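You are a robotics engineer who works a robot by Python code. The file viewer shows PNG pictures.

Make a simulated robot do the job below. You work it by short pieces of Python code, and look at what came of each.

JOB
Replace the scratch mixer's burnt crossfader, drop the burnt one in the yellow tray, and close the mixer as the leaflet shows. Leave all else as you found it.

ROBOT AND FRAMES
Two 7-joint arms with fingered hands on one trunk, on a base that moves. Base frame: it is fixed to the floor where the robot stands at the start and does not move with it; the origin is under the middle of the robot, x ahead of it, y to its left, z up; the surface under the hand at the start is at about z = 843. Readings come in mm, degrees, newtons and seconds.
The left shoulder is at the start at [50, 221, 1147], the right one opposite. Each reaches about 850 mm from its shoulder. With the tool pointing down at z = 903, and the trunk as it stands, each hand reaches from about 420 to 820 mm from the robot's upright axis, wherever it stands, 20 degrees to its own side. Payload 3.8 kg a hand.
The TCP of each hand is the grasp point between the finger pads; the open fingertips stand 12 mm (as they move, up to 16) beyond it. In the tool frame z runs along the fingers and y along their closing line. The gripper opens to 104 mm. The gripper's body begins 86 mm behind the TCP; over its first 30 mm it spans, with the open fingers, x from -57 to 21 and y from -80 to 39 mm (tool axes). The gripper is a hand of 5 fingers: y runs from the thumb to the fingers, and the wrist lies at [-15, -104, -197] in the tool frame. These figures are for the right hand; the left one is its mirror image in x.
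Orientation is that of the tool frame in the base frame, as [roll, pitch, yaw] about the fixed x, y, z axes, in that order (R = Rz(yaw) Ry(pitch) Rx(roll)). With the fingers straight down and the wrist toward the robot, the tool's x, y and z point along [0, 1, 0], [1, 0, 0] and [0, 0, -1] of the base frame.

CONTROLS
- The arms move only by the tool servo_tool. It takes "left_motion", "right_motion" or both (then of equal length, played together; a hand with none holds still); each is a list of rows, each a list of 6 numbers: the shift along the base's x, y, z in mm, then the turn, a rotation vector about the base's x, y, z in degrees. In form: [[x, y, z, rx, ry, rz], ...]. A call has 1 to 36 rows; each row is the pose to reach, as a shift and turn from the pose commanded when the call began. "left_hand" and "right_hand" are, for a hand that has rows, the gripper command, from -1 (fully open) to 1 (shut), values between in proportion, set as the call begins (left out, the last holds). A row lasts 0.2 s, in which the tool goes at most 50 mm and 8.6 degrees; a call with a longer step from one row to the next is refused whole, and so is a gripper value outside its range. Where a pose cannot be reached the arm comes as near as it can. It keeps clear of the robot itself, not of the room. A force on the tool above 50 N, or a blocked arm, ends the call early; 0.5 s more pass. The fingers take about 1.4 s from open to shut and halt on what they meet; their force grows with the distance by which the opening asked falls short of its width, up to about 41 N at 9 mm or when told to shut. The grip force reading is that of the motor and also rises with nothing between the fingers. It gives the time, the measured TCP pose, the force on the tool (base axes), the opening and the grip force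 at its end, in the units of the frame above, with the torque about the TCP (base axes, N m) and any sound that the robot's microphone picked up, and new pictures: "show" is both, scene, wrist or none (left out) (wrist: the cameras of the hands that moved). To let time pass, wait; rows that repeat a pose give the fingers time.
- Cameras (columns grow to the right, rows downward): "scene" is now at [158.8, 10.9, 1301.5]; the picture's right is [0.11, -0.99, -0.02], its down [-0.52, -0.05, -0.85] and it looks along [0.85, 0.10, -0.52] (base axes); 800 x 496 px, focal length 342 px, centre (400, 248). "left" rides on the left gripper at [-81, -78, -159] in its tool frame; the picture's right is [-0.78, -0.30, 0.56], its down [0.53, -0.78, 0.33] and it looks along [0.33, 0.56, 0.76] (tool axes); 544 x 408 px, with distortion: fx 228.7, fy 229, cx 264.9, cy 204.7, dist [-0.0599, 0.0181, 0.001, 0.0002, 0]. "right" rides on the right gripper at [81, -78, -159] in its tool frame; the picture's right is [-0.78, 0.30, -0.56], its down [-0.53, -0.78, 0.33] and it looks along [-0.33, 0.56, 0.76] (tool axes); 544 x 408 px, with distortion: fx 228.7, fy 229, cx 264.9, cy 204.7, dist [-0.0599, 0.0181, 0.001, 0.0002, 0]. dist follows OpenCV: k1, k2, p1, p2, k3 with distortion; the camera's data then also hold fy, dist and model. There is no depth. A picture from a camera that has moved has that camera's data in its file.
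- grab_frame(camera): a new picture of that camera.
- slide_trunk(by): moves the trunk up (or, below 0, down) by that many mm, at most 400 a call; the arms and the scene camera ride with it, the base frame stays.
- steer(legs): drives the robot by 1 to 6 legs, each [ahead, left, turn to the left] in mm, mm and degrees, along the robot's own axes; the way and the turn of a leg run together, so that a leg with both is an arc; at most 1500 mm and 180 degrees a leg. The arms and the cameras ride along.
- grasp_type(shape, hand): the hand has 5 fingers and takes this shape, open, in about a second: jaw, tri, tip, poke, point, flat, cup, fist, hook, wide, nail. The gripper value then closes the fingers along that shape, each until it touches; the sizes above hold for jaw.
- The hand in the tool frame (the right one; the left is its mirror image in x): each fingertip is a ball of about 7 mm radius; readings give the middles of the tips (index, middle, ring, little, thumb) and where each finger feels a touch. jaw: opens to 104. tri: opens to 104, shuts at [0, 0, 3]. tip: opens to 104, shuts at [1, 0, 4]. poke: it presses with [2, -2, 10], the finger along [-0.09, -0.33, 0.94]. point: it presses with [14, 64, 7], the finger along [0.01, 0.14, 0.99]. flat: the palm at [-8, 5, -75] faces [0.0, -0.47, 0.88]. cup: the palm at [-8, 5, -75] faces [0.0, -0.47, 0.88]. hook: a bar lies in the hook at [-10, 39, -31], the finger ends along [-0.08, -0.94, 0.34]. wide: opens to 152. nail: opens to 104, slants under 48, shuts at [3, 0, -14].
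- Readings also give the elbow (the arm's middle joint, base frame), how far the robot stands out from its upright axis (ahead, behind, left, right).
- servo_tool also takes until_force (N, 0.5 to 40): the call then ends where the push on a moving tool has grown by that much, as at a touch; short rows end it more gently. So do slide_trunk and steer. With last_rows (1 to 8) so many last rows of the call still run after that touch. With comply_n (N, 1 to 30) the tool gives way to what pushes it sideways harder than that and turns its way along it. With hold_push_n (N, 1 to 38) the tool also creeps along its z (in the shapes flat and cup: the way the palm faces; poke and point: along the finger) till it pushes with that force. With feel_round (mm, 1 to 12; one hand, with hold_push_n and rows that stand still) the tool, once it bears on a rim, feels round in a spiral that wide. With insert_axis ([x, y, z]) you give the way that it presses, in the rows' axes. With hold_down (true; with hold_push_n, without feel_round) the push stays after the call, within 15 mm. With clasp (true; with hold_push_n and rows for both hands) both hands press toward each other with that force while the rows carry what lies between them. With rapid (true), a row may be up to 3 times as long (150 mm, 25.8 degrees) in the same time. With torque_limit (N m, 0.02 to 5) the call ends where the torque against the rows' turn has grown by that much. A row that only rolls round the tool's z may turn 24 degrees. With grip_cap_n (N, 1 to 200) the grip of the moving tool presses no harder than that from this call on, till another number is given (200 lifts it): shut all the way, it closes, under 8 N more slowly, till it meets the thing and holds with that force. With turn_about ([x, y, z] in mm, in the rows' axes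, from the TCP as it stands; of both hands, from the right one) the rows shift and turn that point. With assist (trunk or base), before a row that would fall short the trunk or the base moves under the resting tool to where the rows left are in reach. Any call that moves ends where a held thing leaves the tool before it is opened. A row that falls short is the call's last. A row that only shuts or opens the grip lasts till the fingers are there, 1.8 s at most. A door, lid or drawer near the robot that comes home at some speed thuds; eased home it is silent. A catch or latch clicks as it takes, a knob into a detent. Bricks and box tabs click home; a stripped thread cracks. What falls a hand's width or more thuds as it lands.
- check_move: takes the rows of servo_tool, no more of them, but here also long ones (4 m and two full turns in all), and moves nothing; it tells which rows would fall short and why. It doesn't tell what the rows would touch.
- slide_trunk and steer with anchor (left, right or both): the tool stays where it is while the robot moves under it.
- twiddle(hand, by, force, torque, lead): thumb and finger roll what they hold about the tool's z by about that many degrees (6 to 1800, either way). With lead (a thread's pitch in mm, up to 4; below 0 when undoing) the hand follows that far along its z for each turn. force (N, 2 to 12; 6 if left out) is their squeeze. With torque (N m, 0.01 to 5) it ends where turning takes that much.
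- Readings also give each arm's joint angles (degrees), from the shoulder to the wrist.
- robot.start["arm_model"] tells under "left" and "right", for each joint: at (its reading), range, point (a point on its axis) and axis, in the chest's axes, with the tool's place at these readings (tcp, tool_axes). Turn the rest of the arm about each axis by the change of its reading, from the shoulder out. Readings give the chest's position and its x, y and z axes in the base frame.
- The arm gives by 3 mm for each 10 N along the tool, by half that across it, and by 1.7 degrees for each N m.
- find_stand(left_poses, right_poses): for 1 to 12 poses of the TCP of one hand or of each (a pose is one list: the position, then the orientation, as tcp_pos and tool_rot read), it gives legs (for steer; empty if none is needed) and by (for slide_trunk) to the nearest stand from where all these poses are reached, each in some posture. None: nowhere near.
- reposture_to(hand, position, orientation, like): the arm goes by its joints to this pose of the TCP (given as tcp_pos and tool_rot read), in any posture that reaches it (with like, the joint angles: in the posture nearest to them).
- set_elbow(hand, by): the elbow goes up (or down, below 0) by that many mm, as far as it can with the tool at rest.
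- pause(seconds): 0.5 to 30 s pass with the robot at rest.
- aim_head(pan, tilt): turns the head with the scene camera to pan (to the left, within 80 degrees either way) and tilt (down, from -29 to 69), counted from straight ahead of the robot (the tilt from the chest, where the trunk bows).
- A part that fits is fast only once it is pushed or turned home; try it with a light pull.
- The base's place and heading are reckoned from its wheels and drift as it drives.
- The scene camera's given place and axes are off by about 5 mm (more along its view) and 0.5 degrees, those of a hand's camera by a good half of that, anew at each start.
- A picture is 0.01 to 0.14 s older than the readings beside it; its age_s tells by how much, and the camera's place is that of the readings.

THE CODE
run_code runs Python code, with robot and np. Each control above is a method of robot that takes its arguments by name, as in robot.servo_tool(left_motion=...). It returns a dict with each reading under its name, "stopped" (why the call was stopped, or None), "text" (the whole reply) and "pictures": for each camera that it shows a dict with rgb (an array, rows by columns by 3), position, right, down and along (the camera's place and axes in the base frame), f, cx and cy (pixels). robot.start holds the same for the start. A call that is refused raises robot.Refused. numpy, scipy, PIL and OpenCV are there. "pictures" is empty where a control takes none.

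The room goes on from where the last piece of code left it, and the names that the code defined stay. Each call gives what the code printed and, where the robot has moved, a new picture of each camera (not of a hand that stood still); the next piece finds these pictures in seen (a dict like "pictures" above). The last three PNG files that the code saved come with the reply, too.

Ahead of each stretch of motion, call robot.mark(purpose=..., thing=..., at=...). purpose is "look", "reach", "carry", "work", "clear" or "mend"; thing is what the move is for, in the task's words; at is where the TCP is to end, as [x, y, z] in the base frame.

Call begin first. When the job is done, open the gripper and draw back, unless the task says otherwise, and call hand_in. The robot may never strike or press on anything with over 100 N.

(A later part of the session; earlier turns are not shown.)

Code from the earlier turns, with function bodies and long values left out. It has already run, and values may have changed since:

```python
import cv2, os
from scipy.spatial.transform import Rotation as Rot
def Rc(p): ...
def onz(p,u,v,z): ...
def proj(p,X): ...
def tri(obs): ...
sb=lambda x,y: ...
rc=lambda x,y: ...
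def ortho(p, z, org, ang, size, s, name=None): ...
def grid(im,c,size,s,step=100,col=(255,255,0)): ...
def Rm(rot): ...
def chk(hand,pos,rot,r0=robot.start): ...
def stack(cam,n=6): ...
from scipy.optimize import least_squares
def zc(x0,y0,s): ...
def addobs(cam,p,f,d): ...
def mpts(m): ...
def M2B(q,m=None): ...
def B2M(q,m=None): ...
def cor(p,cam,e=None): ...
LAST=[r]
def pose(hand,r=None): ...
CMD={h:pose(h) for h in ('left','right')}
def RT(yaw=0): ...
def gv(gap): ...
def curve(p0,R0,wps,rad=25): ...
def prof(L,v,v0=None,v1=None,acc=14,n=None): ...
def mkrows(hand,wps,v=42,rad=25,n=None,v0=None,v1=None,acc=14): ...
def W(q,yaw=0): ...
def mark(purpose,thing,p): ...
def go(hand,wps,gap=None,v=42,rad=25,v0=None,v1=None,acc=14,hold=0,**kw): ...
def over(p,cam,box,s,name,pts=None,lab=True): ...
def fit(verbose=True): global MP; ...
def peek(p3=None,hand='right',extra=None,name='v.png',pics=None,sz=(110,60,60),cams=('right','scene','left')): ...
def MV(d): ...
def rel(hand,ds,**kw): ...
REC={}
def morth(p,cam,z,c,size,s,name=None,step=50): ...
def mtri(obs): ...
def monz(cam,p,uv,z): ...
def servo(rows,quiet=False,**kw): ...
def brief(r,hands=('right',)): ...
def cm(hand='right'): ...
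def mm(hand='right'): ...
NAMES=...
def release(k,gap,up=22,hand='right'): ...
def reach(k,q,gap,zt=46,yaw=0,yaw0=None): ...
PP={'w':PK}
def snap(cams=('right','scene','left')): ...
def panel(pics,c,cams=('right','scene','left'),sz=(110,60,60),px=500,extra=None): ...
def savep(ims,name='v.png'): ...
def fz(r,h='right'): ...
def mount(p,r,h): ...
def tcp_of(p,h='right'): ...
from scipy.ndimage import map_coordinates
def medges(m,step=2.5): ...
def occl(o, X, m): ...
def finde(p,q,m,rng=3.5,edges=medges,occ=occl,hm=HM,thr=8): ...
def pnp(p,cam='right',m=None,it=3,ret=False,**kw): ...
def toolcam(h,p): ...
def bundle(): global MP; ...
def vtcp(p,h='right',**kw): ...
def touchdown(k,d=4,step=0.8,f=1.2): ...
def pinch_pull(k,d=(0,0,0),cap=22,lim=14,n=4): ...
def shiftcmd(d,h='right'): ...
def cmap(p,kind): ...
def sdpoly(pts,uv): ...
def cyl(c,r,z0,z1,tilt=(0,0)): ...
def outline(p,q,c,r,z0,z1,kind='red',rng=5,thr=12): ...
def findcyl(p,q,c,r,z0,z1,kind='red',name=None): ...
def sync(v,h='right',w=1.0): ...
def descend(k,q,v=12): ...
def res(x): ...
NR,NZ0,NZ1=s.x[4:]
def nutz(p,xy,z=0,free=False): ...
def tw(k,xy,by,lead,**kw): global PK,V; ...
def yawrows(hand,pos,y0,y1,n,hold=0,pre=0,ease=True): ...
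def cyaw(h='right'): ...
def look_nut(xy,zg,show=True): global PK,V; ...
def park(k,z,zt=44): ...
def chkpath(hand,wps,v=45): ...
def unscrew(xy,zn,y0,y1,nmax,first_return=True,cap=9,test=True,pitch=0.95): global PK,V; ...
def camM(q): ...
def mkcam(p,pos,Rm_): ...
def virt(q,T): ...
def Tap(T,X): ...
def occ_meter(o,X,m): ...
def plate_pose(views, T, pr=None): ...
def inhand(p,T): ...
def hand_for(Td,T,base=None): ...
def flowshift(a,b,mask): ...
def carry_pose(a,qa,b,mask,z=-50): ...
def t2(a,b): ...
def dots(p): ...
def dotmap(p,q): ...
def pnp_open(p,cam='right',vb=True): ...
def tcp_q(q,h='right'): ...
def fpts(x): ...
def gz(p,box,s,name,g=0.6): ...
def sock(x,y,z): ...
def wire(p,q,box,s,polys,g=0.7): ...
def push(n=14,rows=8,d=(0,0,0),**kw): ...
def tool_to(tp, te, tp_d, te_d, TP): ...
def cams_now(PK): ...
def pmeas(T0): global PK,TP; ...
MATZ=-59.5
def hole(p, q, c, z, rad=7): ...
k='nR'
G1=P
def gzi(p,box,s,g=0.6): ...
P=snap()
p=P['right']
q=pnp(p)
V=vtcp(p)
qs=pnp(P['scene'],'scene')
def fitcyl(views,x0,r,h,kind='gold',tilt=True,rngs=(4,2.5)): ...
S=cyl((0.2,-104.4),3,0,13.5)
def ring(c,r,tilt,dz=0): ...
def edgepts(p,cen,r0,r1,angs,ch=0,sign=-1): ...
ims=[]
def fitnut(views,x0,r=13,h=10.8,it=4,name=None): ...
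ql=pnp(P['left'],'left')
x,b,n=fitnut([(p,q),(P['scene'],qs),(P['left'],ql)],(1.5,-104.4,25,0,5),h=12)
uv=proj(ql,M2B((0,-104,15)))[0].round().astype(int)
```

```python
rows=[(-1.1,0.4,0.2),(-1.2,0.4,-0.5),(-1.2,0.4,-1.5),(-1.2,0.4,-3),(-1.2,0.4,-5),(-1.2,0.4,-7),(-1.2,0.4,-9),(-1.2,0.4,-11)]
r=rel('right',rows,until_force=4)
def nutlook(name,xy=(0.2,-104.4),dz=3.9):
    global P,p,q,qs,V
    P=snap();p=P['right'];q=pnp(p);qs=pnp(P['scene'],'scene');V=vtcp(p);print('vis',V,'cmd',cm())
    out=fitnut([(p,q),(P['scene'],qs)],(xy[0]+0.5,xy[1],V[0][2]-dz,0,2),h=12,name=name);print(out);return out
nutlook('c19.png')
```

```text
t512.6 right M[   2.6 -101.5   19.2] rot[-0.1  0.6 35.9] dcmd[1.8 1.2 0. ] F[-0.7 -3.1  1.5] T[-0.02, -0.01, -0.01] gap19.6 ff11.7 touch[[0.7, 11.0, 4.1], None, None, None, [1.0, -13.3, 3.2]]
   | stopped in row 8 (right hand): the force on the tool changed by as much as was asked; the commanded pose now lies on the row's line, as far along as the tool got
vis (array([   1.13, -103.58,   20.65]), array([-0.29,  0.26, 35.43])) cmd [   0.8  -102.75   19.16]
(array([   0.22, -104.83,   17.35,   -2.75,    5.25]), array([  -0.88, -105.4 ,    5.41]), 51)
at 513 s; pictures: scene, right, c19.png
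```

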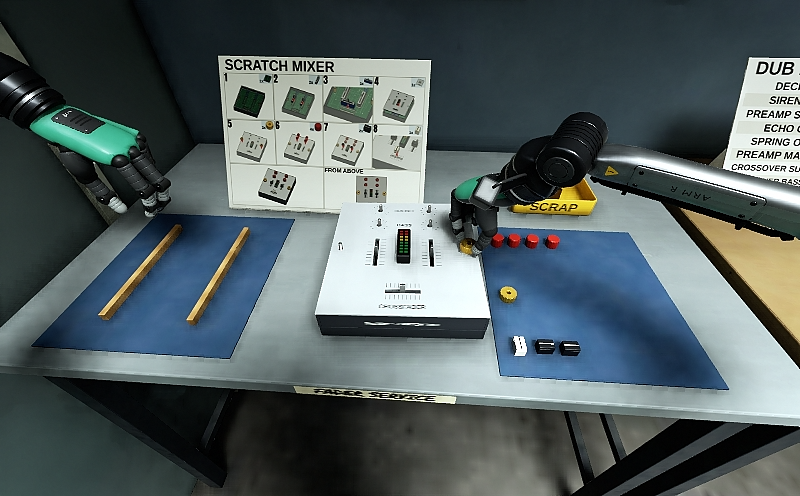

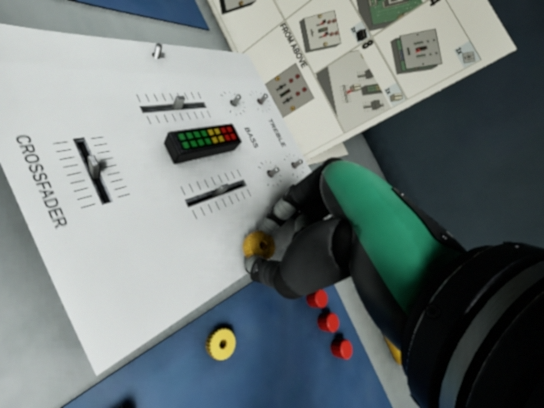

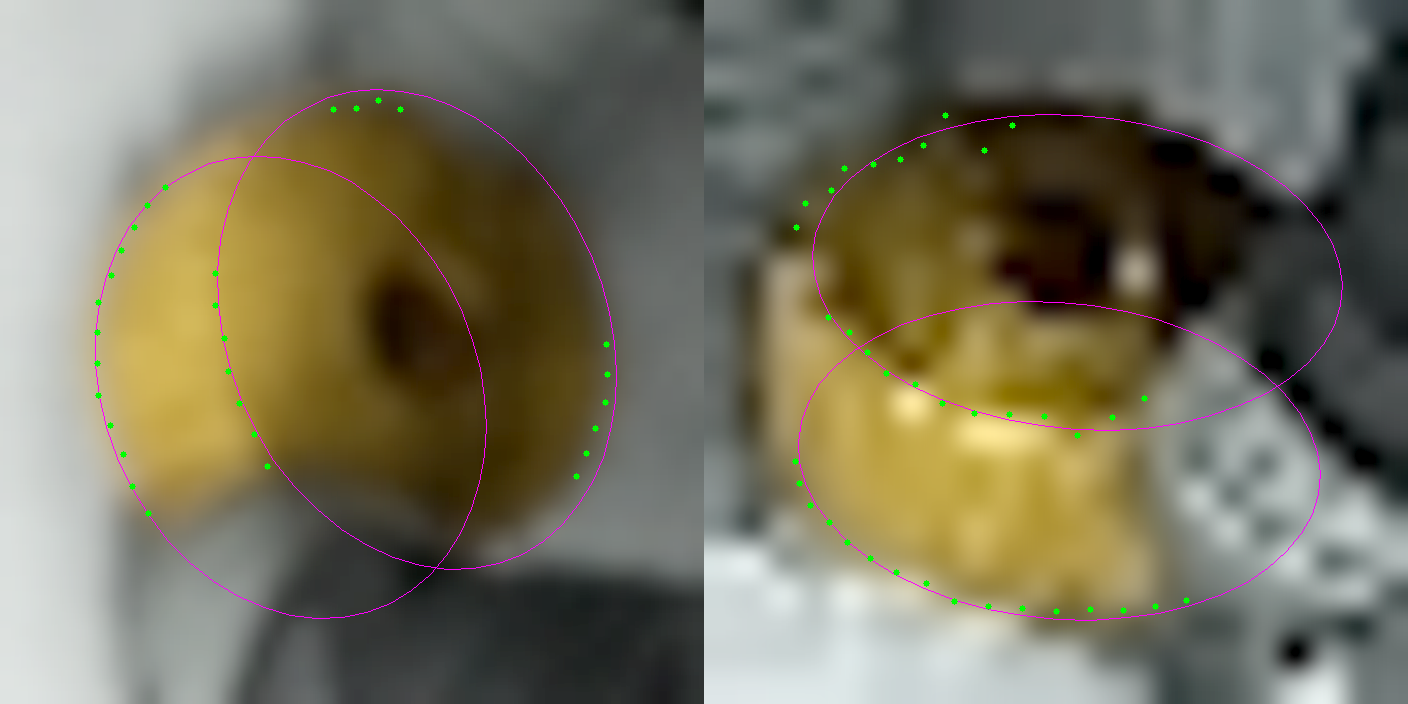

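```python
def arcrows(cen,off,z1,y0,y1,n,hold=0,pre=0,hand='right'):
    # turn about the point cen (M xy); off = centre minus TCP at yaw 0
    p0,R0=CMD[hand];rows=[[0.]*6]*pre;e0=(R0*RT(y0).inv()).as_rotvec();c0=B2M(p0)
    tcp=lambda y: np.array(cen)-Rot.from_euler('z',y,degrees=True).apply([off[0],off[1],0])[:2]
    d0=c0[:2]-tcp(y0);t=np.arange(1,n+1)/n;t=0.55*t+0.45*(1-np.cos(np.pi*t))/2
    for s in t:
        y=y0+(y1-y0)*s;R=Rot.from_rotvec(e0*(1-s))*RT(y);pos=np.r_[tcp(y)+d0*max(0,1-2*s),c0[2]+(z1-c0[2])*min(1,2*s)]
        rows.append([float(x) for x in np.r_[M2B(pos)-p0,(R*R0.inv()).as_rotvec(degrees=True)]])
    return rows+[rows[-1]]*hold
SR=np.array([0.2,-104.4])
sync(V[0]);mark("work",NAMES[k],M2B((0,-104,19.5)))
r=servo({'right':arcrows(SR,(-1.5,-0.2),V[0][2]-1.3,cyaw(),-76,9,hold=2)},torque_limit=0.2)
print(r['right_joint angles'])
P=snap();p=P['right'];V=vtcp(p);print(V,cm(),nutz(p,np.array([0,-104.]),4))
savep([panel(P,(0,-104,12),extra={'':V[0]})],'c20.png')
```

```text
t515.0 right M[  -0.4 -103.6   19.3] rot[  0.1   0.2 -75.9] dcmd[-1.2  2.2 -0.1] Fm[-1.4 -1.9  3.4] T[-0.06, 0.01, 0.01] gap20.1 ff12.1 touch[[-0.4, 12.3, 3.7], None, None, None, [1.0, -12.9, 1.9]]
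[100.5, 17.2, -99.1, 78.3, -111.0, 109.5, -45.0]
(array([   0.75, -104.47,   19.47]), array([ -0.1 ,   0.17, -76.12])) [   0.76 -105.81   19.35] (array([   0.02, -104.02,    1.76]), 18)
at 515 s; pictures: scene, right, c20.png
```

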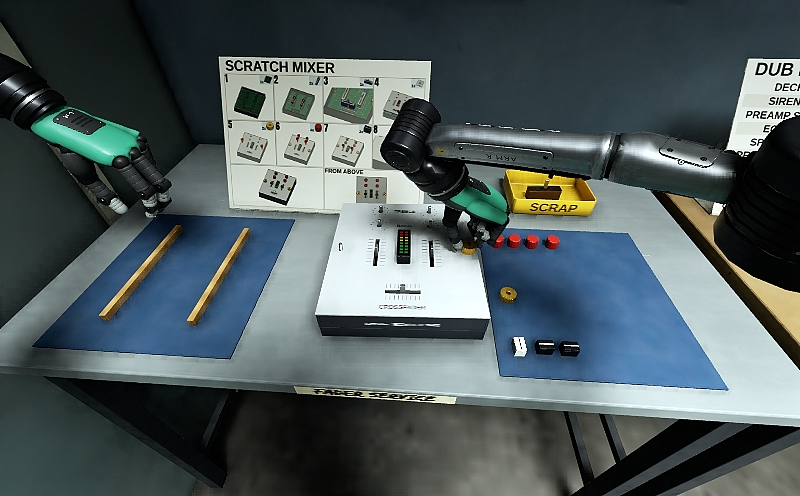

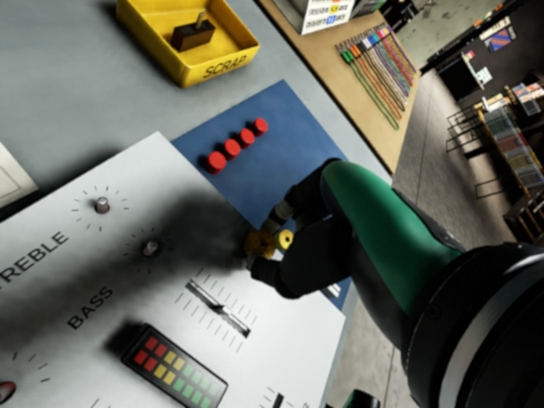

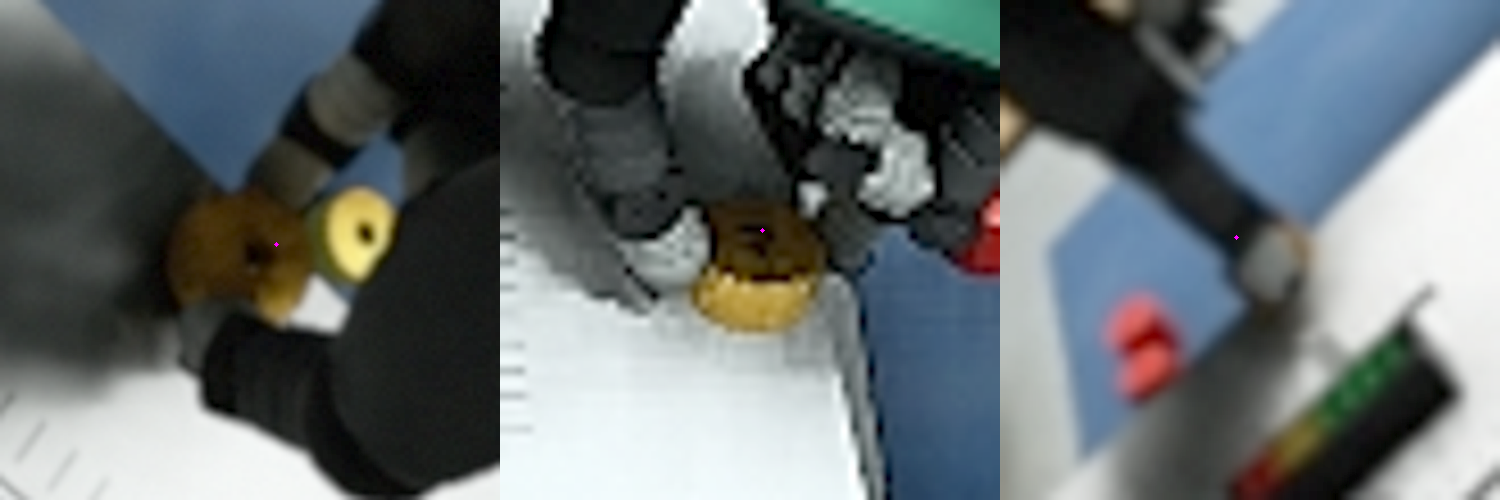

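```python
def screw(xy,zn,y0,y1,nmax,cap=10,down=0.5,pitch=0.95,tl=0.15,zmin=15.3,n=8):
    global V,P
    for i in range(nmax):
        pos=np.array([xy[0],xy[1],max(zn+14.0,zmin)])
        r=servo({'right':yawrows('right',pos,cyaw(),y0,7,pre=1)},quiet=True,right_hand=gv(36),show='wrist')
        if r['stopped']: brief(r);return zn,'stop'
        p=r['pictures']['right'];V=vtcp(p);z,nn=nutz(p,np.array(xy,float),zn)
        e=V[0]-cm()
        if np.abs(e).max()>0.8: shiftcmd(0.6*e)
        rows=yawrows('right',pos-[0,0,down],cyaw(),y1,n,pre=1)
        r=servo({'right':rows},quiet=True,right_hand=1,grip_cap_n=cap,torque_limit=tl)
        print(r['clock'],'before: vis',V[0],'nut',round(z[2],2),nn,'| F',np.round(r['right_wrist_force'],1),r['right_ft_torque'],'gap',r['right_finger_gap'],'yaw',round(cyaw()),r['right_joint angles'][-3:],r['chest position'][2])
        if r['stopped'] or r['right_finger_gap']<13: brief(r);return zn,'stop'
        if 'heard' in r['text'] or 'sound' in r['text']: brief(r)
        zn=max(0,zn-(y0-y1)/360*pitch)
    return zn,'on'
sync(V[0],w=0.5)
zn,st=screw(SR,4.0,36,-76,3,down=0.9);print(zn,st)
P=snap();savep([panel(P,(0,-104,12))],'c21.png')
```

```text
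521.2 before: vis [  -0.63 -104.46   16.45] nut 2.92 51 | F [-1.5 -0.1  0.7] [-0.01, -0.02, 0.02] gap 23.5 yaw -76 [-102.1, 103.8, -42.8] 1153.5
528.0 before: vis [  -0.36 -104.6    16.07] nut 2.55 38 | F [-1.   1.7 -0.3] [-0.03, 0.02, 0.01] gap 20.2 yaw -76 [-103.1, 104.0, -43.0] 1156.8
534.0 before: vis [   0.97 -104.62   16.93] nut 2.35 51 | F [-2.7  0.8  0.3] [-0.04, 0.0, 0.05] gap 19.1 yaw -76 [-102.0, 103.3, -42.7] 1155.3
3.1133333333333333 on
at 534 s; pictures: scene, right, c21.png
```

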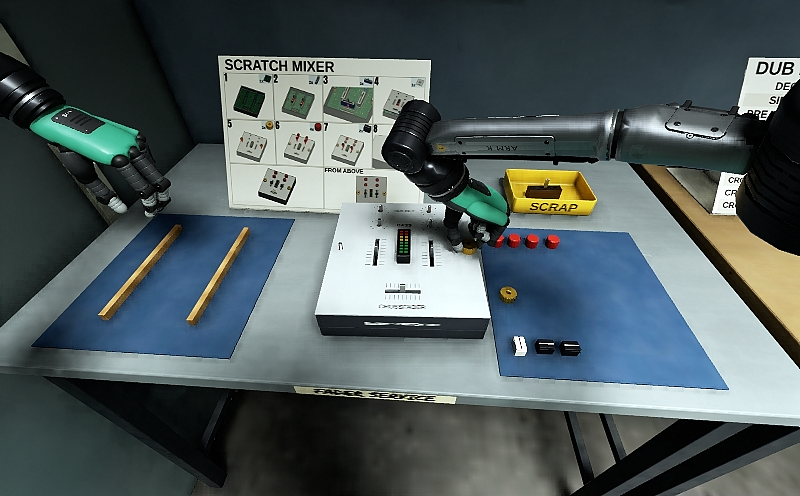

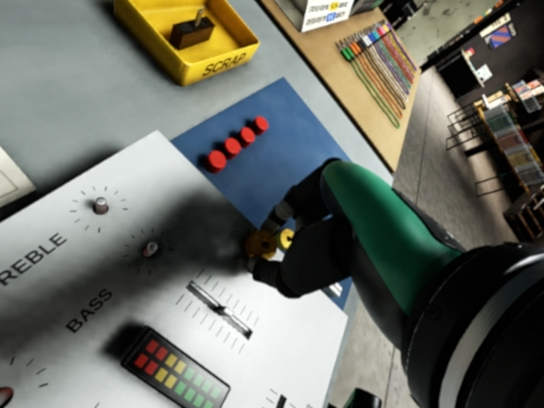

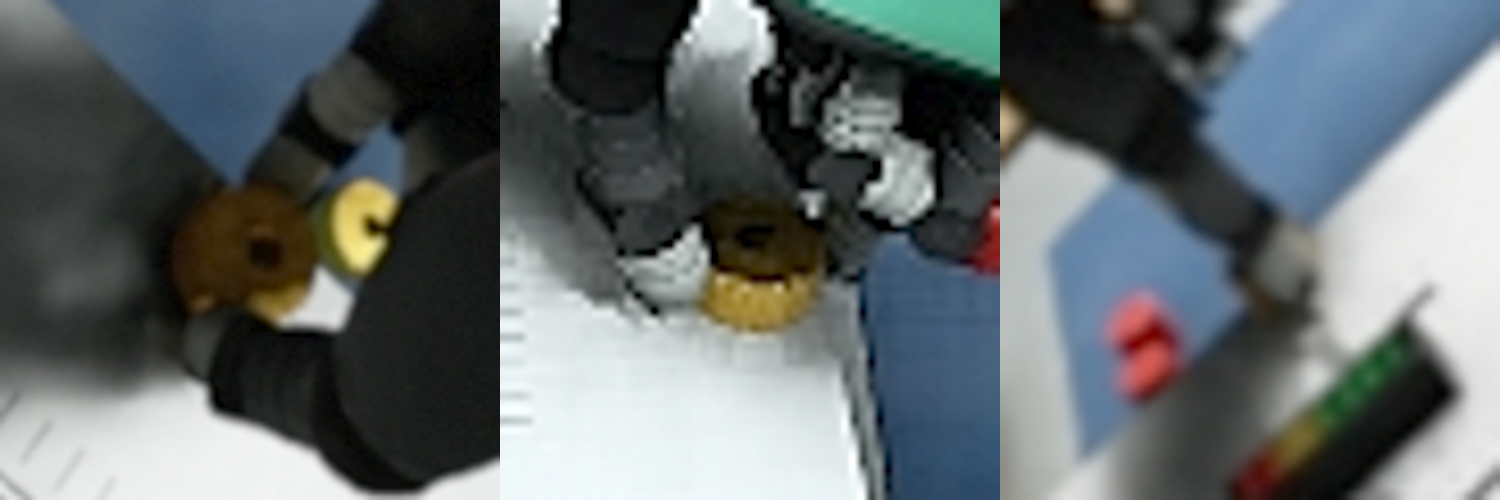

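```python
zn,st=screw(SR,2.5,36,-76,7,down=0.3,tl=0.13,cap=11);print(zn,st)
P=snap();savep([panel(P,(0,-104,12))],'c22.png')
```

```text
540.8 before: vis [   0.22 -104.03   16.28] nut 2.07 47 | F [-1.5 -1.4 -0.9] [-0.06, 0.04, 0.0] gap 18.8 yaw -76 [-101.5, 102.9, -42.8] 1153.8
546.7 before: vis [   1.09 -104.22   16.54] nut 1.72 46 | F [-2.4  1.4  0.3] [-0.03, 0.04, 0.02] gap 20.2 yaw -76 [-100.9, 102.7, -42.3] 1154.1
553.5 before: vis [   0.08 -103.63   15.07] nut 1.52 49 | F [-2.   0.1 -0.1] [-0.06, 0.02, 0.01] gap 17.8 yaw -76 [-101.1, 102.4, -42.4] 1156.8
559.7 before: vis [  -0.03 -105.66   15.78] nut 1.24 46 | F [-3.3  1.6  0.8] [0.0, 0.01, 0.02] gap 18.6 yaw -76 [-101.0, 101.9, -42.3] 1159.3
565.7 before: vis [  -0.59 -104.01   15.8 ] nut 0.78 48 | F [-1.3 -2.   1. ] [-0.03, 0.02, 0.03] gap 20.0 yaw -76 [-99.9, 102.0, -42.4] 1153.9
571.6 before: vis [  -0.49 -103.49   15.23] nut 0.47 47 | F [-1.5  1.3  1.6] [-0.02, 0.02, 0.06] gap 18.1 yaw -76 [-99.2, 101.2, -42.6] 1156.0
577.8 before: vis [   0.37 -104.64   15.26] nut 0.53 44 | F [-1.4  2.1  0.3] [-0.01, 0.03, 0.0] gap 19.7 yaw -76 [-98.8, 100.9, -42.1] 1155.8
0.431111111111111 on
at 578 s; pictures: scene, c22.png
```

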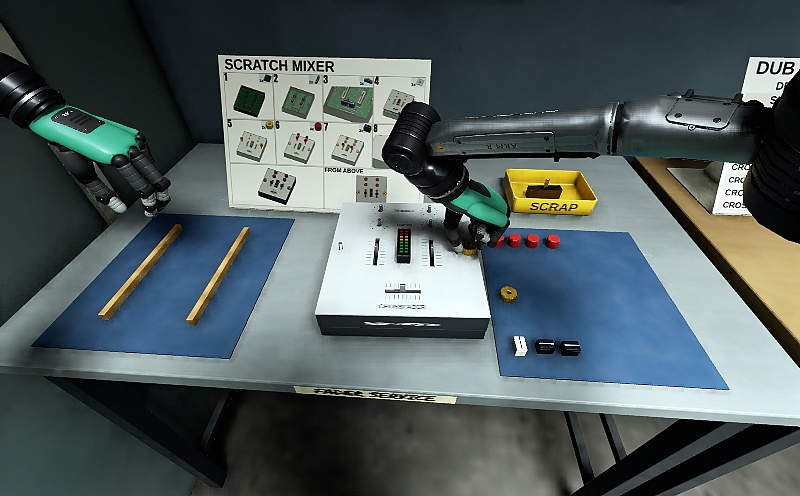

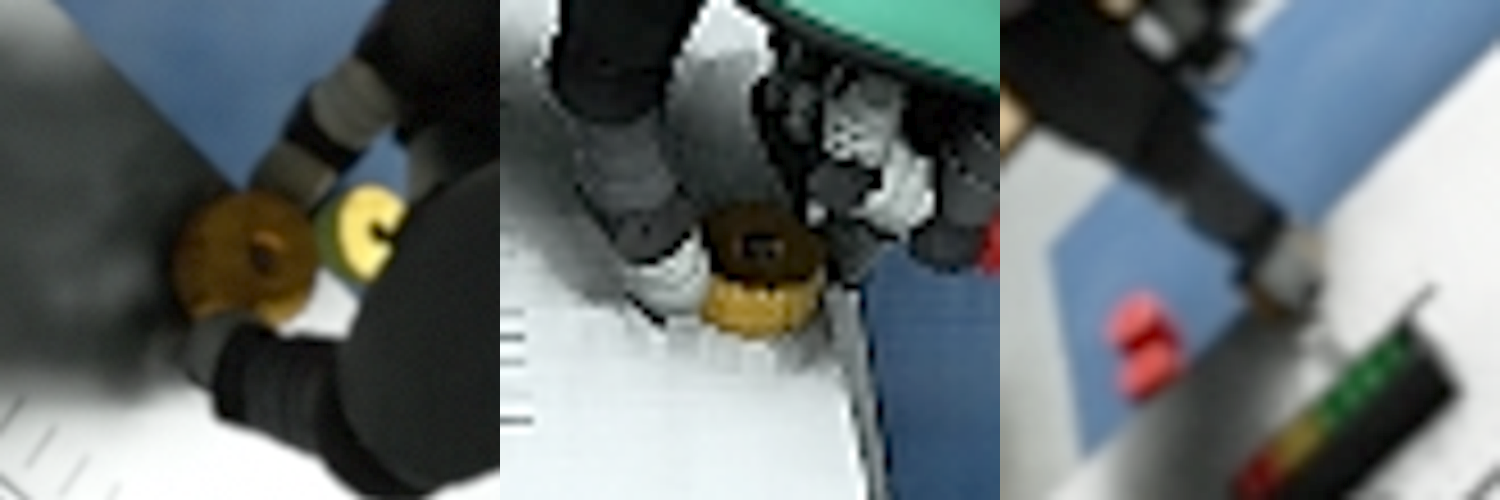

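```python
zn,st=screw(SR,0.4,36,-76,4,down=0.1,tl=0.13,cap=14,zmin=15.4);print(zn,st)
P=snap();savep([panel(P,(0,-104,12))],'c23.png')
```

```text
583.9 before: vis [   0.33 -104.24   15.78] nut -0.14 28 | F [-2.1  1.3 -0.2] [0.0, 0.01, -0.01] gap 18.7 yaw -76 [-97.9, 100.3, -42.0] 1154.8
590.0 before: vis [   1.06 -105.71   14.99] nut -0.66 28 | F [-3.  -0.7 -0.7] [-0.04, 0.01, 0.03] gap 17.6 yaw -76 [-98.0, 100.4, -42.0] 1156.0
596.5 before: vis [   1.33 -104.18   16.68] nut -0.58 32 | F [ 1.3 -3.1  0.6] [-0.02, 0.01, 0.22] gap 19.7 yaw -75 [-99.2, 99.5, -42.8] 1158.4
t596.5 right M[   1.6 -105.5   14.9] rot[  0.6  -0.1 -74.6] dcmd[0. 0. 0.] F[ 3.1 -1.2  0.6] T[-0.02, 0.01, 0.22] gap19.7 ff13.9 touch[[-0.1, 9.8, 3.7], None, None, None, [-2.7, -14.2, 1.3]]
   | stopped in row 9 (right hand): the torque grew by the amount asked; the commanded pose is now the measured one
0 stop
at 596 s; pictures: scene, c23.png
```

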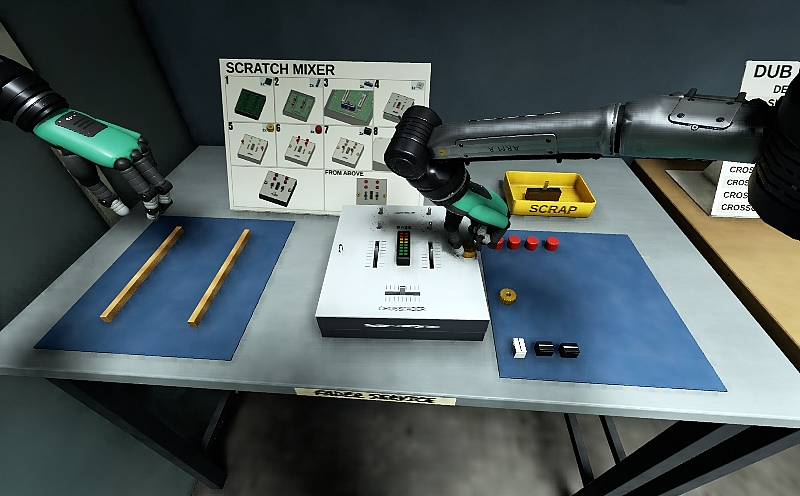

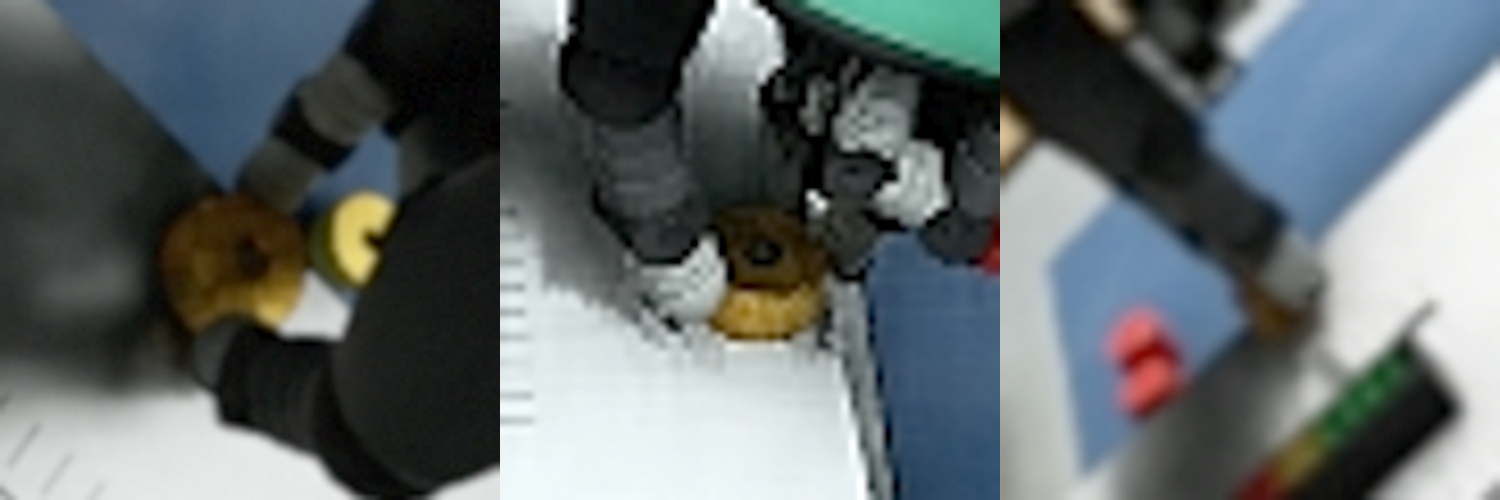

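```python
print(LAST[0]['text'])
rows=[[0,0,0,0,0,-a] for a in (0,3,6,9,12,15)]
print(robot.check_move(right_motion=rows)['text'].split('\n')[0])
```

```text
clock: 596.5
left_tcp_pos: [1022.6, 222.0, 995.1]
left_tool_rot: [179.8, -0.1, -45.7]
left_wrist_force: [0.1, -0.5, 0.2]
left_ft_torque: [0.02, 0.02, 0.01]
left_finger_gap: 34.2
left_finger_force: 0.1
left_shape: tri
left_fingertips: [[-9.1, 24.1, 4.3], [8.8, 24.4, 4.4], [24.4, -7.7, -55.0], [35.9, -8.3, -61.6], [0.5, -24.2, 3.3]]
left_joint angles: [77.7, 45.9, -36.0, 50.9, 92.1, -110.9, -85.9]
left_elbow: [837.9, 449.3, 1099.5]
right_tcp_pos: [684.4, -138.1, 916.3]
right_tool_rot: [-179.7, -0.5, -30.1]
right_wrist_force: [1.3, -3.1, 0.6]
right_ft_torque: [-0.02, 0.01, 0.22]
right_finger_gap: 19.7
right_finger_force: 13.9
right_shape: tip
right_fingertips: [[0.8, 14.1, 4.1], [-9.3, -2.1, -58.9], [-24.9, -3.8, -64.6], [-36.8, -5.5, -71.1], [-3.7, -19.1, 2.1]]
right_touch: [[-0.1, 9.8, 3.7], -, -, -, [-2.7, -14.2, 1.3]]
right_joint angles: [110.2, 15.1, -113.6, 79.4, -99.2, 99.5, -42.8]
right_elbow: [410.0, -92.7, 1204.8]
right joints allow a turn about the tool's z of: [70.0, -120.0]
trunk travel left (down, up): [-231.0, 225.0]
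robot x, y, heading: [361.2, 330.1, -44.2]
stands out: [613.0, 327.0, 542.0, 361.0]
chest position: [365.8, 325.9, 1158.4]
chest axes: [[0.7107, -0.6905, -0.1344], [0.6968, 0.7172, 0.0], [0.0964, -0.0937, 0.9909]]
head pan, tilt: [0.1, 35.0]
stopped in row 9 (right hand): the torque grew by the amount asked; the commanded pose is now the measured one
every row is in reach
at 596 s; pictures: scene
```

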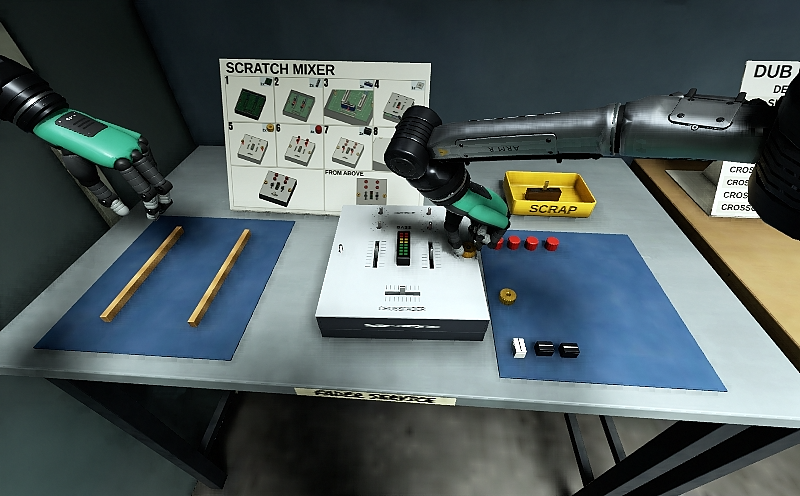

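```python
r=rel('right',[(0,0,0,0,0,-a) for a in (0,3,6,9,12,15,15,15)],right_hand=1,grip_cap_n=19,torque_limit=0.15)
print(r['right_fingertips'])
P=snap();V=vtcp(P['right']);print(V);savep([panel(P,(0,-104,12))],'c24.png')
```

```text
t598.5 right M[  -2.6 -105.2   15.2] rot[  0.2   0.2 -89.6] dcmd[-4.2  0.3  0.3] Fm[-8.3 -1.3  1.1] T[0.01, 0.02, 0.25] gap17.7 ff19.1 touch[[1.5, 10.3, 3.7], None, None, None, [1.8, -14.6, 2.2]]
[[2.6, 14.8, 3.3], [-9.3, -2.1, -58.9], [-24.9, -3.8, -64.6], [-36.8, -5.5, -71.1], [-1.0, -18.9, 2.2]]
(array([  -2.89, -106.01,   16.13]), array([ -0.1 ,  -0.46, -90.09]))
at 598 s; pictures: scene, right, c24.png
```

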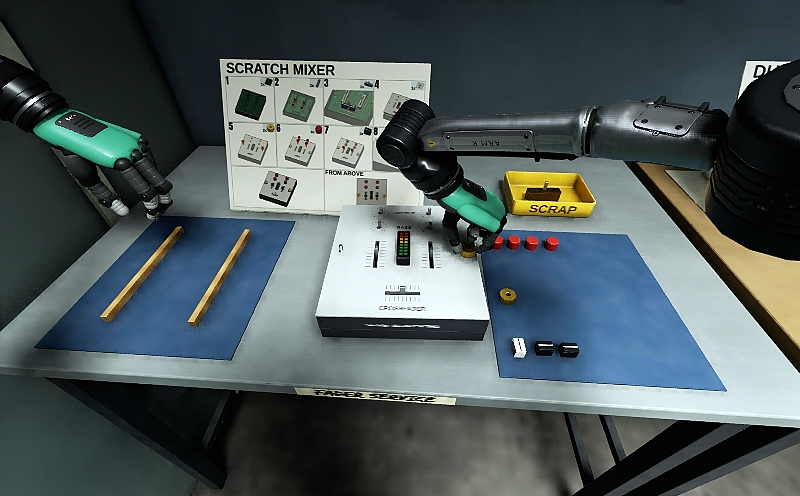

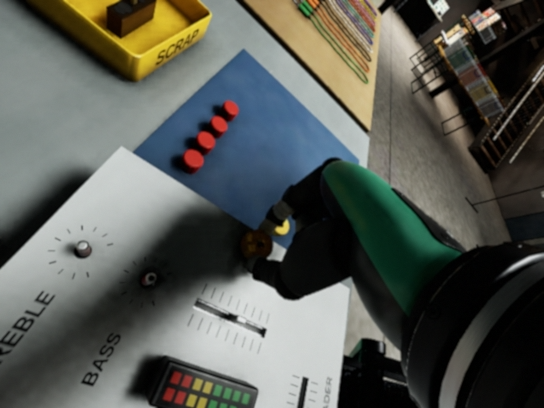

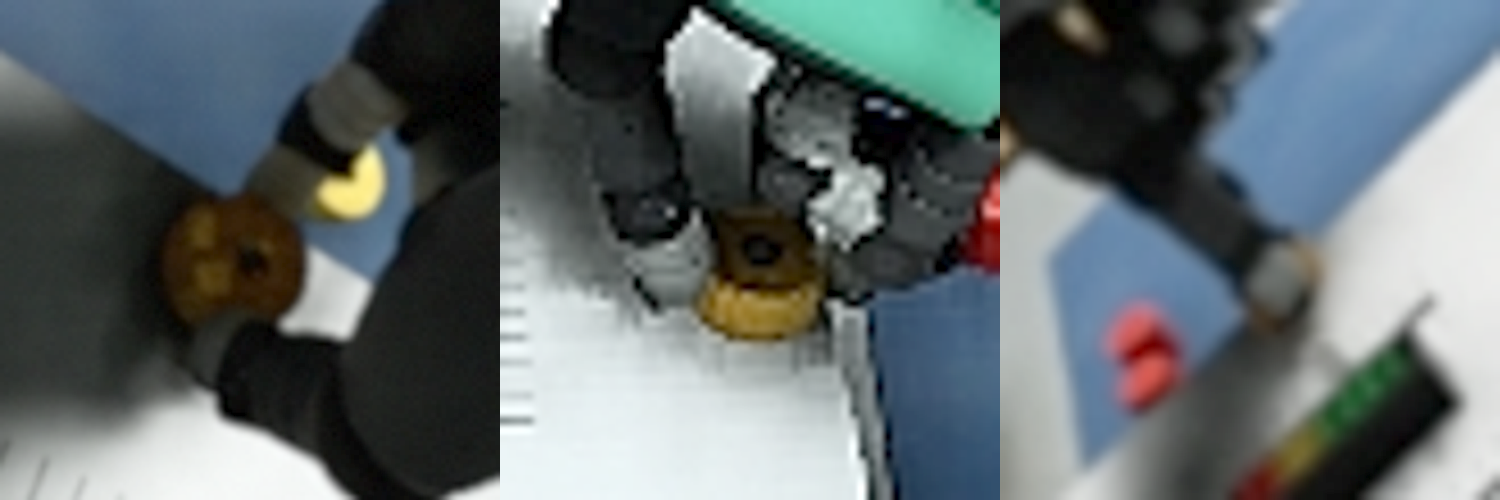

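```python
REC['nR']['tight']=0.25
r=release('nR',37,up=14)
k='nL';tg=np.array([-47.2,-172.2,-45.3])
mark("reach",NAMES[k],M2B(tg))
wps=[W((-2,-108,52),-70),W((-42,-170,45),-15),W((tg[0]-1,tg[1],-30),0)]
print(chkpath('right',wps))
r=go('right',wps,gap=37,v=40,rad=30,v0=12,v1=3,acc=11,hold=1)
P=snap();p=P['right'];q=pnp(p);V=vtcp(p);print(V,cm())
c_,n=findcyl(p,q,tg,NR,MATZ+NZ0,MATZ+NZ1,'gold');print(c_,n,hole(p,q,c_,MATZ+NZ1))
print('right nut',fitnut([(p,q),(P['scene'],pnp(P['scene'],'scene'))],(0.2,-104.4,12,0,0),h=12,name='c26.png'))
savep([panel(P,(-47,-172,-45),extra={'':V[0]})],'c25.png')
```

```text
t601.5 right M[   1.4 -104.    29.7] rot[  0.4  -0.4 -90.3] dcmd[-0.2  1.5  0.8] F[ 1.  -0.3  0. ] T[-0.02, 0.01, 0.02] gap38.6 ff0.1 touch
every row is in reach
t605.6 right M[ -47.3 -171.3  -30.3] rot[-0.3  0.3 -0.7] dcmd[ 0.9  0.9 -0.3] F[-0.2 -0.2 -0.3] T[0.0, -0.03, 0.03] gap38.6 ff0.1 touch
(array([ -47.3 , -173.81,  -30.25]), array([-0.39,  0.48, -1.24])) [ -48.2 -172.2  -30. ]
[ -46.   -172.01] 35 (array([ -46.6 , -171.58]), np.float64(3.9367134241106894))
right nut (array([   8.49, -106.33,    5.63,    1.03,   -5.2 ]), array([   9.58, -106.11,   -6.31]), 73)
at 606 s; pictures: scene, right, c26.png, c25.png
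```

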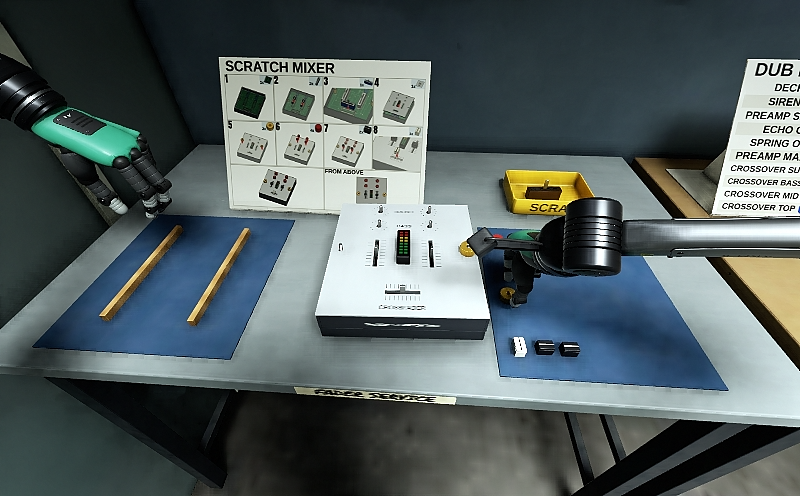

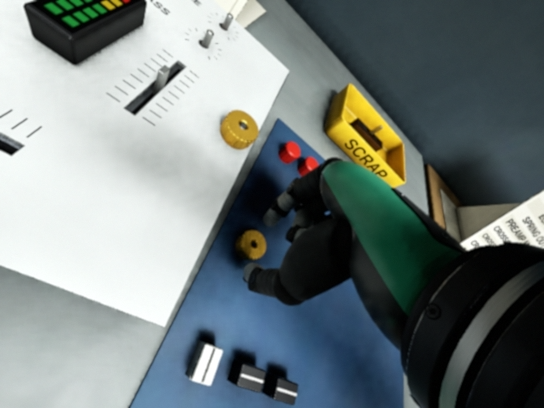

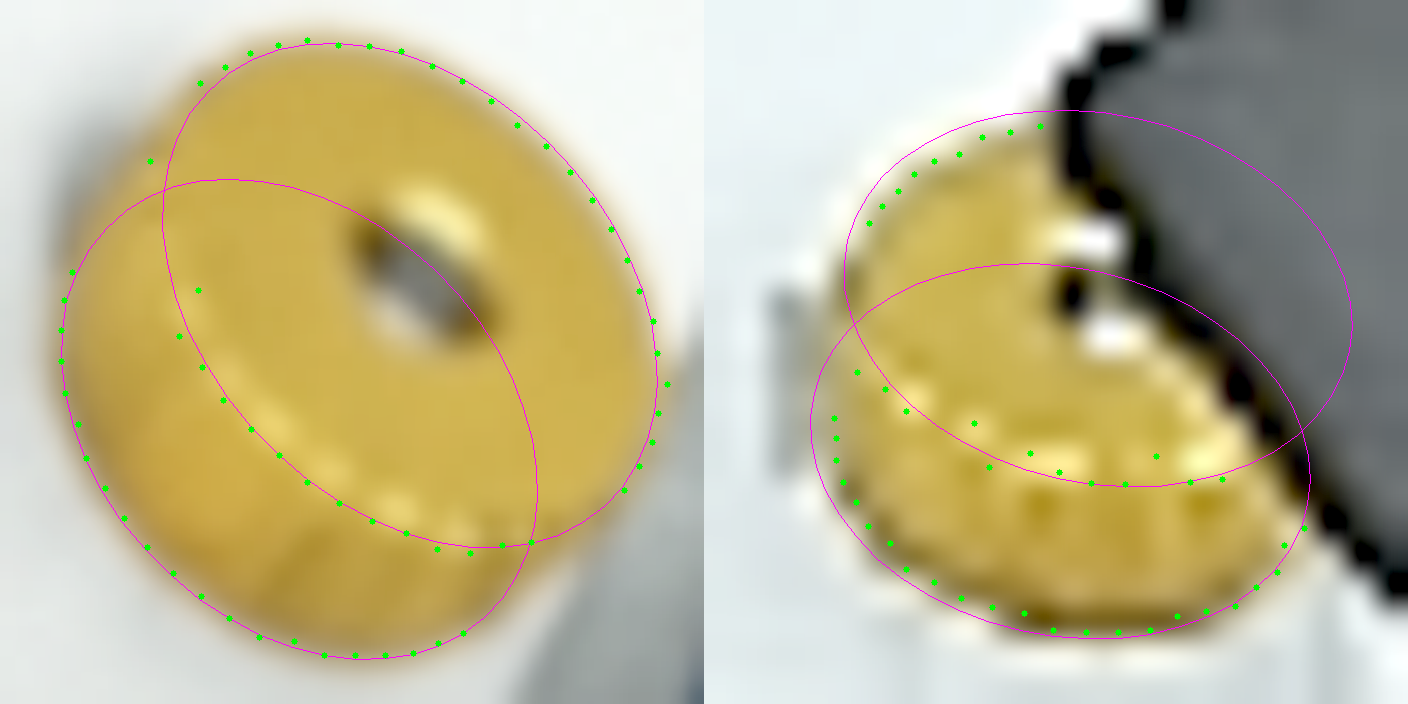

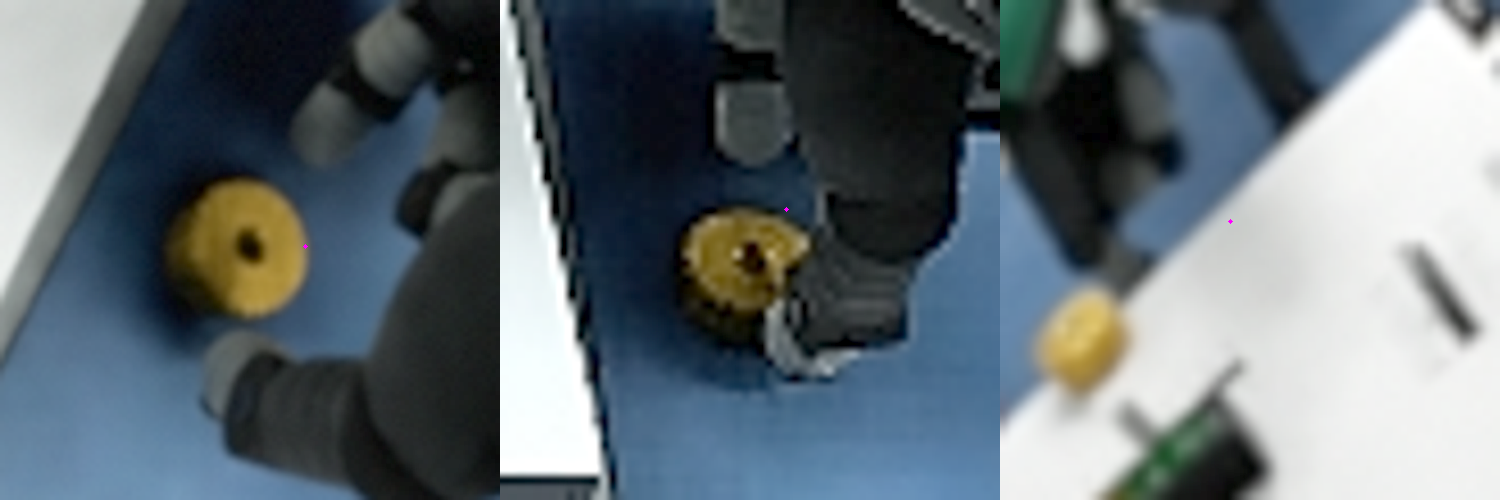

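```python
print('now',nutz(p,np.array([0,-104.]),0))
ims=[]
for nm,pp in (('w',PP['w']['right']),('bR',PP['bR']['right']),('kFR',PP['kFR']['right']),('now',p)):
    try:
        qq=pnp(pp);print(nm,nutz(pp,np.array([0,-104.]),0));uv=proj(qq,M2B((0,-104,7)))[0].round().astype(int)
        ims.append(wire(pp,qq,(uv[0]-25,uv[1]-25,uv[0]+25,uv[1]+25),8,[ring(np.array([0,-104,12.]),13,(0,0)),ring(np.array([0,-104,0.]),13,(0,0))]))
    except Exception as e: print(nm,e)
savep([np.hstack(ims)],'c27.png')
sync(V[0]);tg=np.array([-46.3,-172.3,-45.4]);mark("reach",NAMES[k],M2B(tg))
r=go('right',[W(tg,0.5)],v=10,v0=5,v1=2,acc=5,until_force=3)
r=rel('right',[(0,0,0)]*2,right_hand=1,grip_cap_n=12)
P=snap();p=P['right'];q=pnp(p);V=vtcp(p);print(V,cm(),r['right_fingertips']);G2=P
savep([panel(P,(-47,-172,-50),extra={'':V[0]})],'c28.png')
```

```text
now (array([  -0.01, -104.09,    1.1 ]), 26)
w (array([  -0.  , -104.01,   -0.01]), 57)
bR (array([   0.  , -104.04,    0.02]), 45)
kFR (array([  -0.12, -103.97,    2.61]), 35)
now (array([  -0.01, -104.09,    1.1 ]), 26)
t606.6 right M[ -47.4 -170.8  -44.7] rot[-0.3  0.2 -0.2] dcmd[-1.1  1.5  0.7] F[ 0.4 -0.4 -0.8] T[0.05, -0.02, 0.02] gap38.6 ff0.0 touch
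t608.3 right M[ -47.2 -170.8  -45.2] rot[-0.3  0.2 -0.2] dcmd[-0.9  1.5  0.2] Fm[0.  0.2 0.3] T[0.02, -0.03, 0.01] gap18.0 ff11.8 touch[[0.1, 11.1, 3.9], None, None, None, [0.0, -12.6, 2.8]]
(array([ -49.2 , -171.17,  -44.9 ]), array([-0.16,  0.13, -0.68])) [ -46.3 -172.3  -45.4] [[-0.2, 16.2, 4.0], [-8.3, -3.2, -52.8], [-25.0, -7.5, -61.9], [-36.3, -7.9, -66.9], [-0.3, -18.5, 3.0]]
at 608 s; pictures: scene, right, c27.png, c28.png
```

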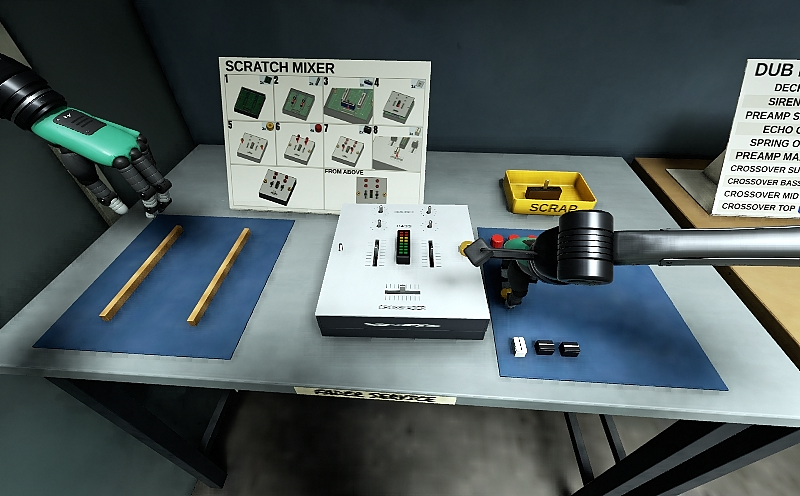

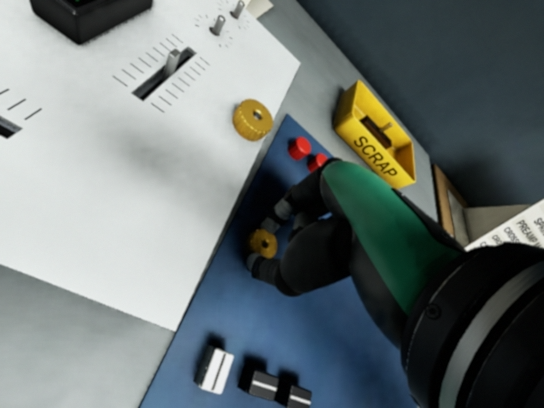

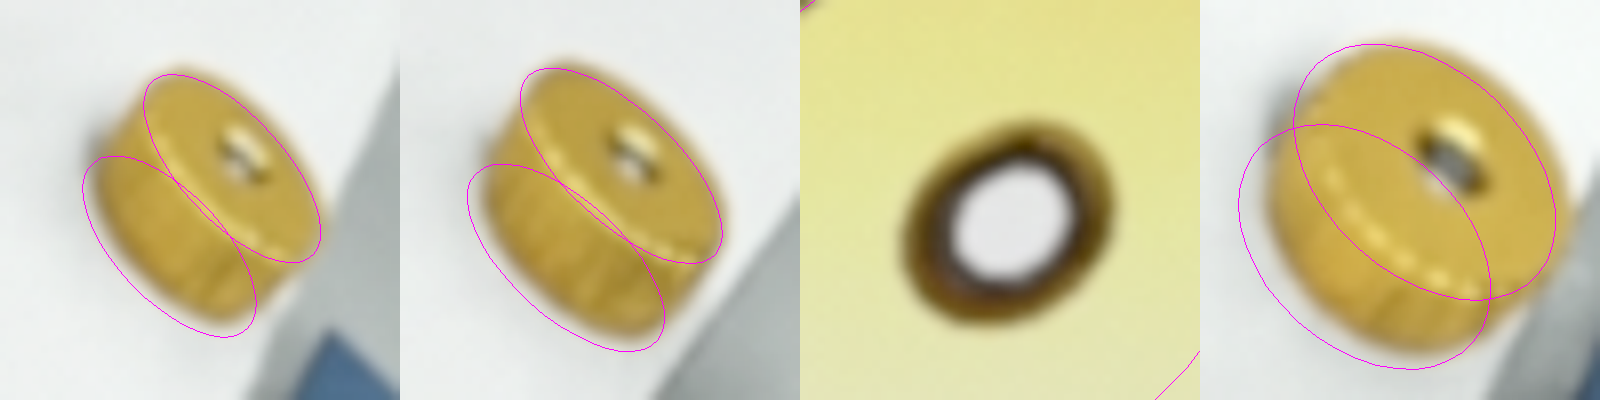

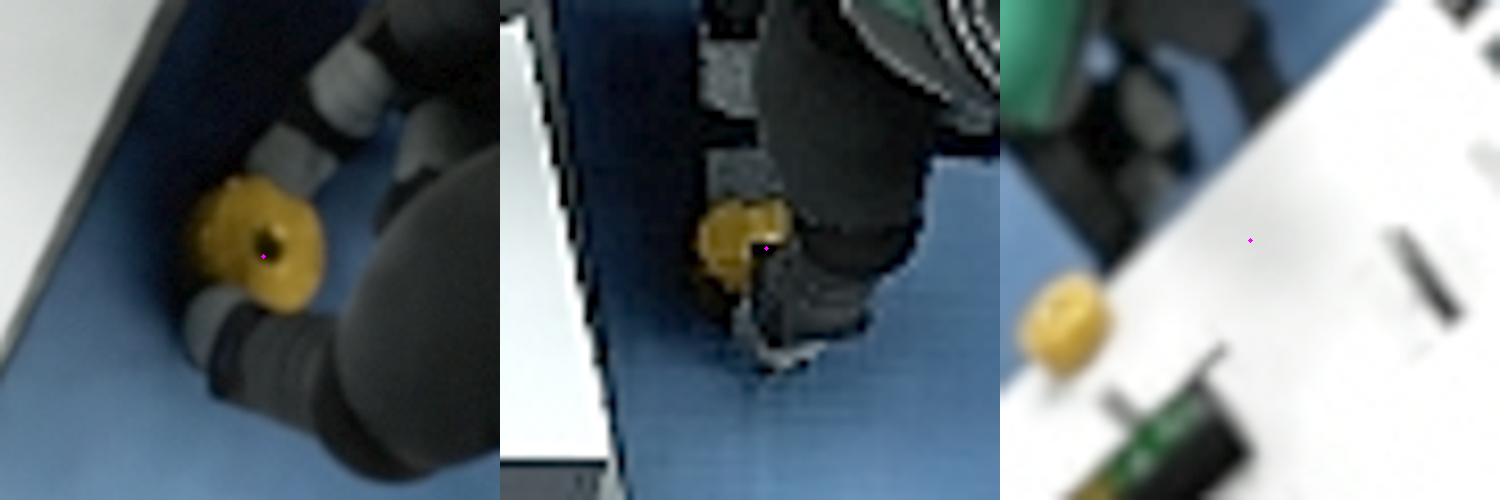

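```python
SL=np.array([0.0,104.0])
mark("carry",NAMES[k],M2B((0,104,18)))
wps=[W((-47,-170,48),3),W((-10,60,50),38),W((0.3,104.5,46),48),W((0.3,104.5,32),48)]
print(chkpath('right',wps))
r=go('right',wps,v=40,rad=28,v0=6,v1=3,acc=10,hold=1)
print(r['right_fingertips'],r['right_joint angles'])
nutlook('c29.png',SL,dz=2.2)
savep([panel(P,(0,104,20),extra={'':V[0]})],'c30.png')
```

```text
every row is in reach
t611.5 right M[ -2.7 106.2  30.9] rot[-0.1 -0.  47.5] dcmd[-3.   1.7 -1.1] F[-0.2  0.1 -0.8] T[0.03, 0.0, -0.04] gap17.5 ff12.0 touch[[0.3, 12.2, 2.7], None, None, None, [-0.4, -12.7, 4.3]]
[[-0.2, 16.2, 4.0], [-8.0, -1.6, -58.4], [-24.7, -4.6, -66.4], [-37.8, -5.6, -71.0], [-0.3, -18.5, 3.0]] [108.2, 13.3, -107.6, 81.0, -93.6, 42.7, -152.9]
vis (array([ -1.68, 105.53,  32.57]), array([-0.19, -0.09, 47.21])) cmd [  0.3 104.5  32. ]
(array([ -1.26, 103.92,  31.46,  -0.71,   4.25]), array([ -2.15, 103.77,  19.5 ]), 50)
at 612 s; pictures: scene, right, c29.png, c30.png
```

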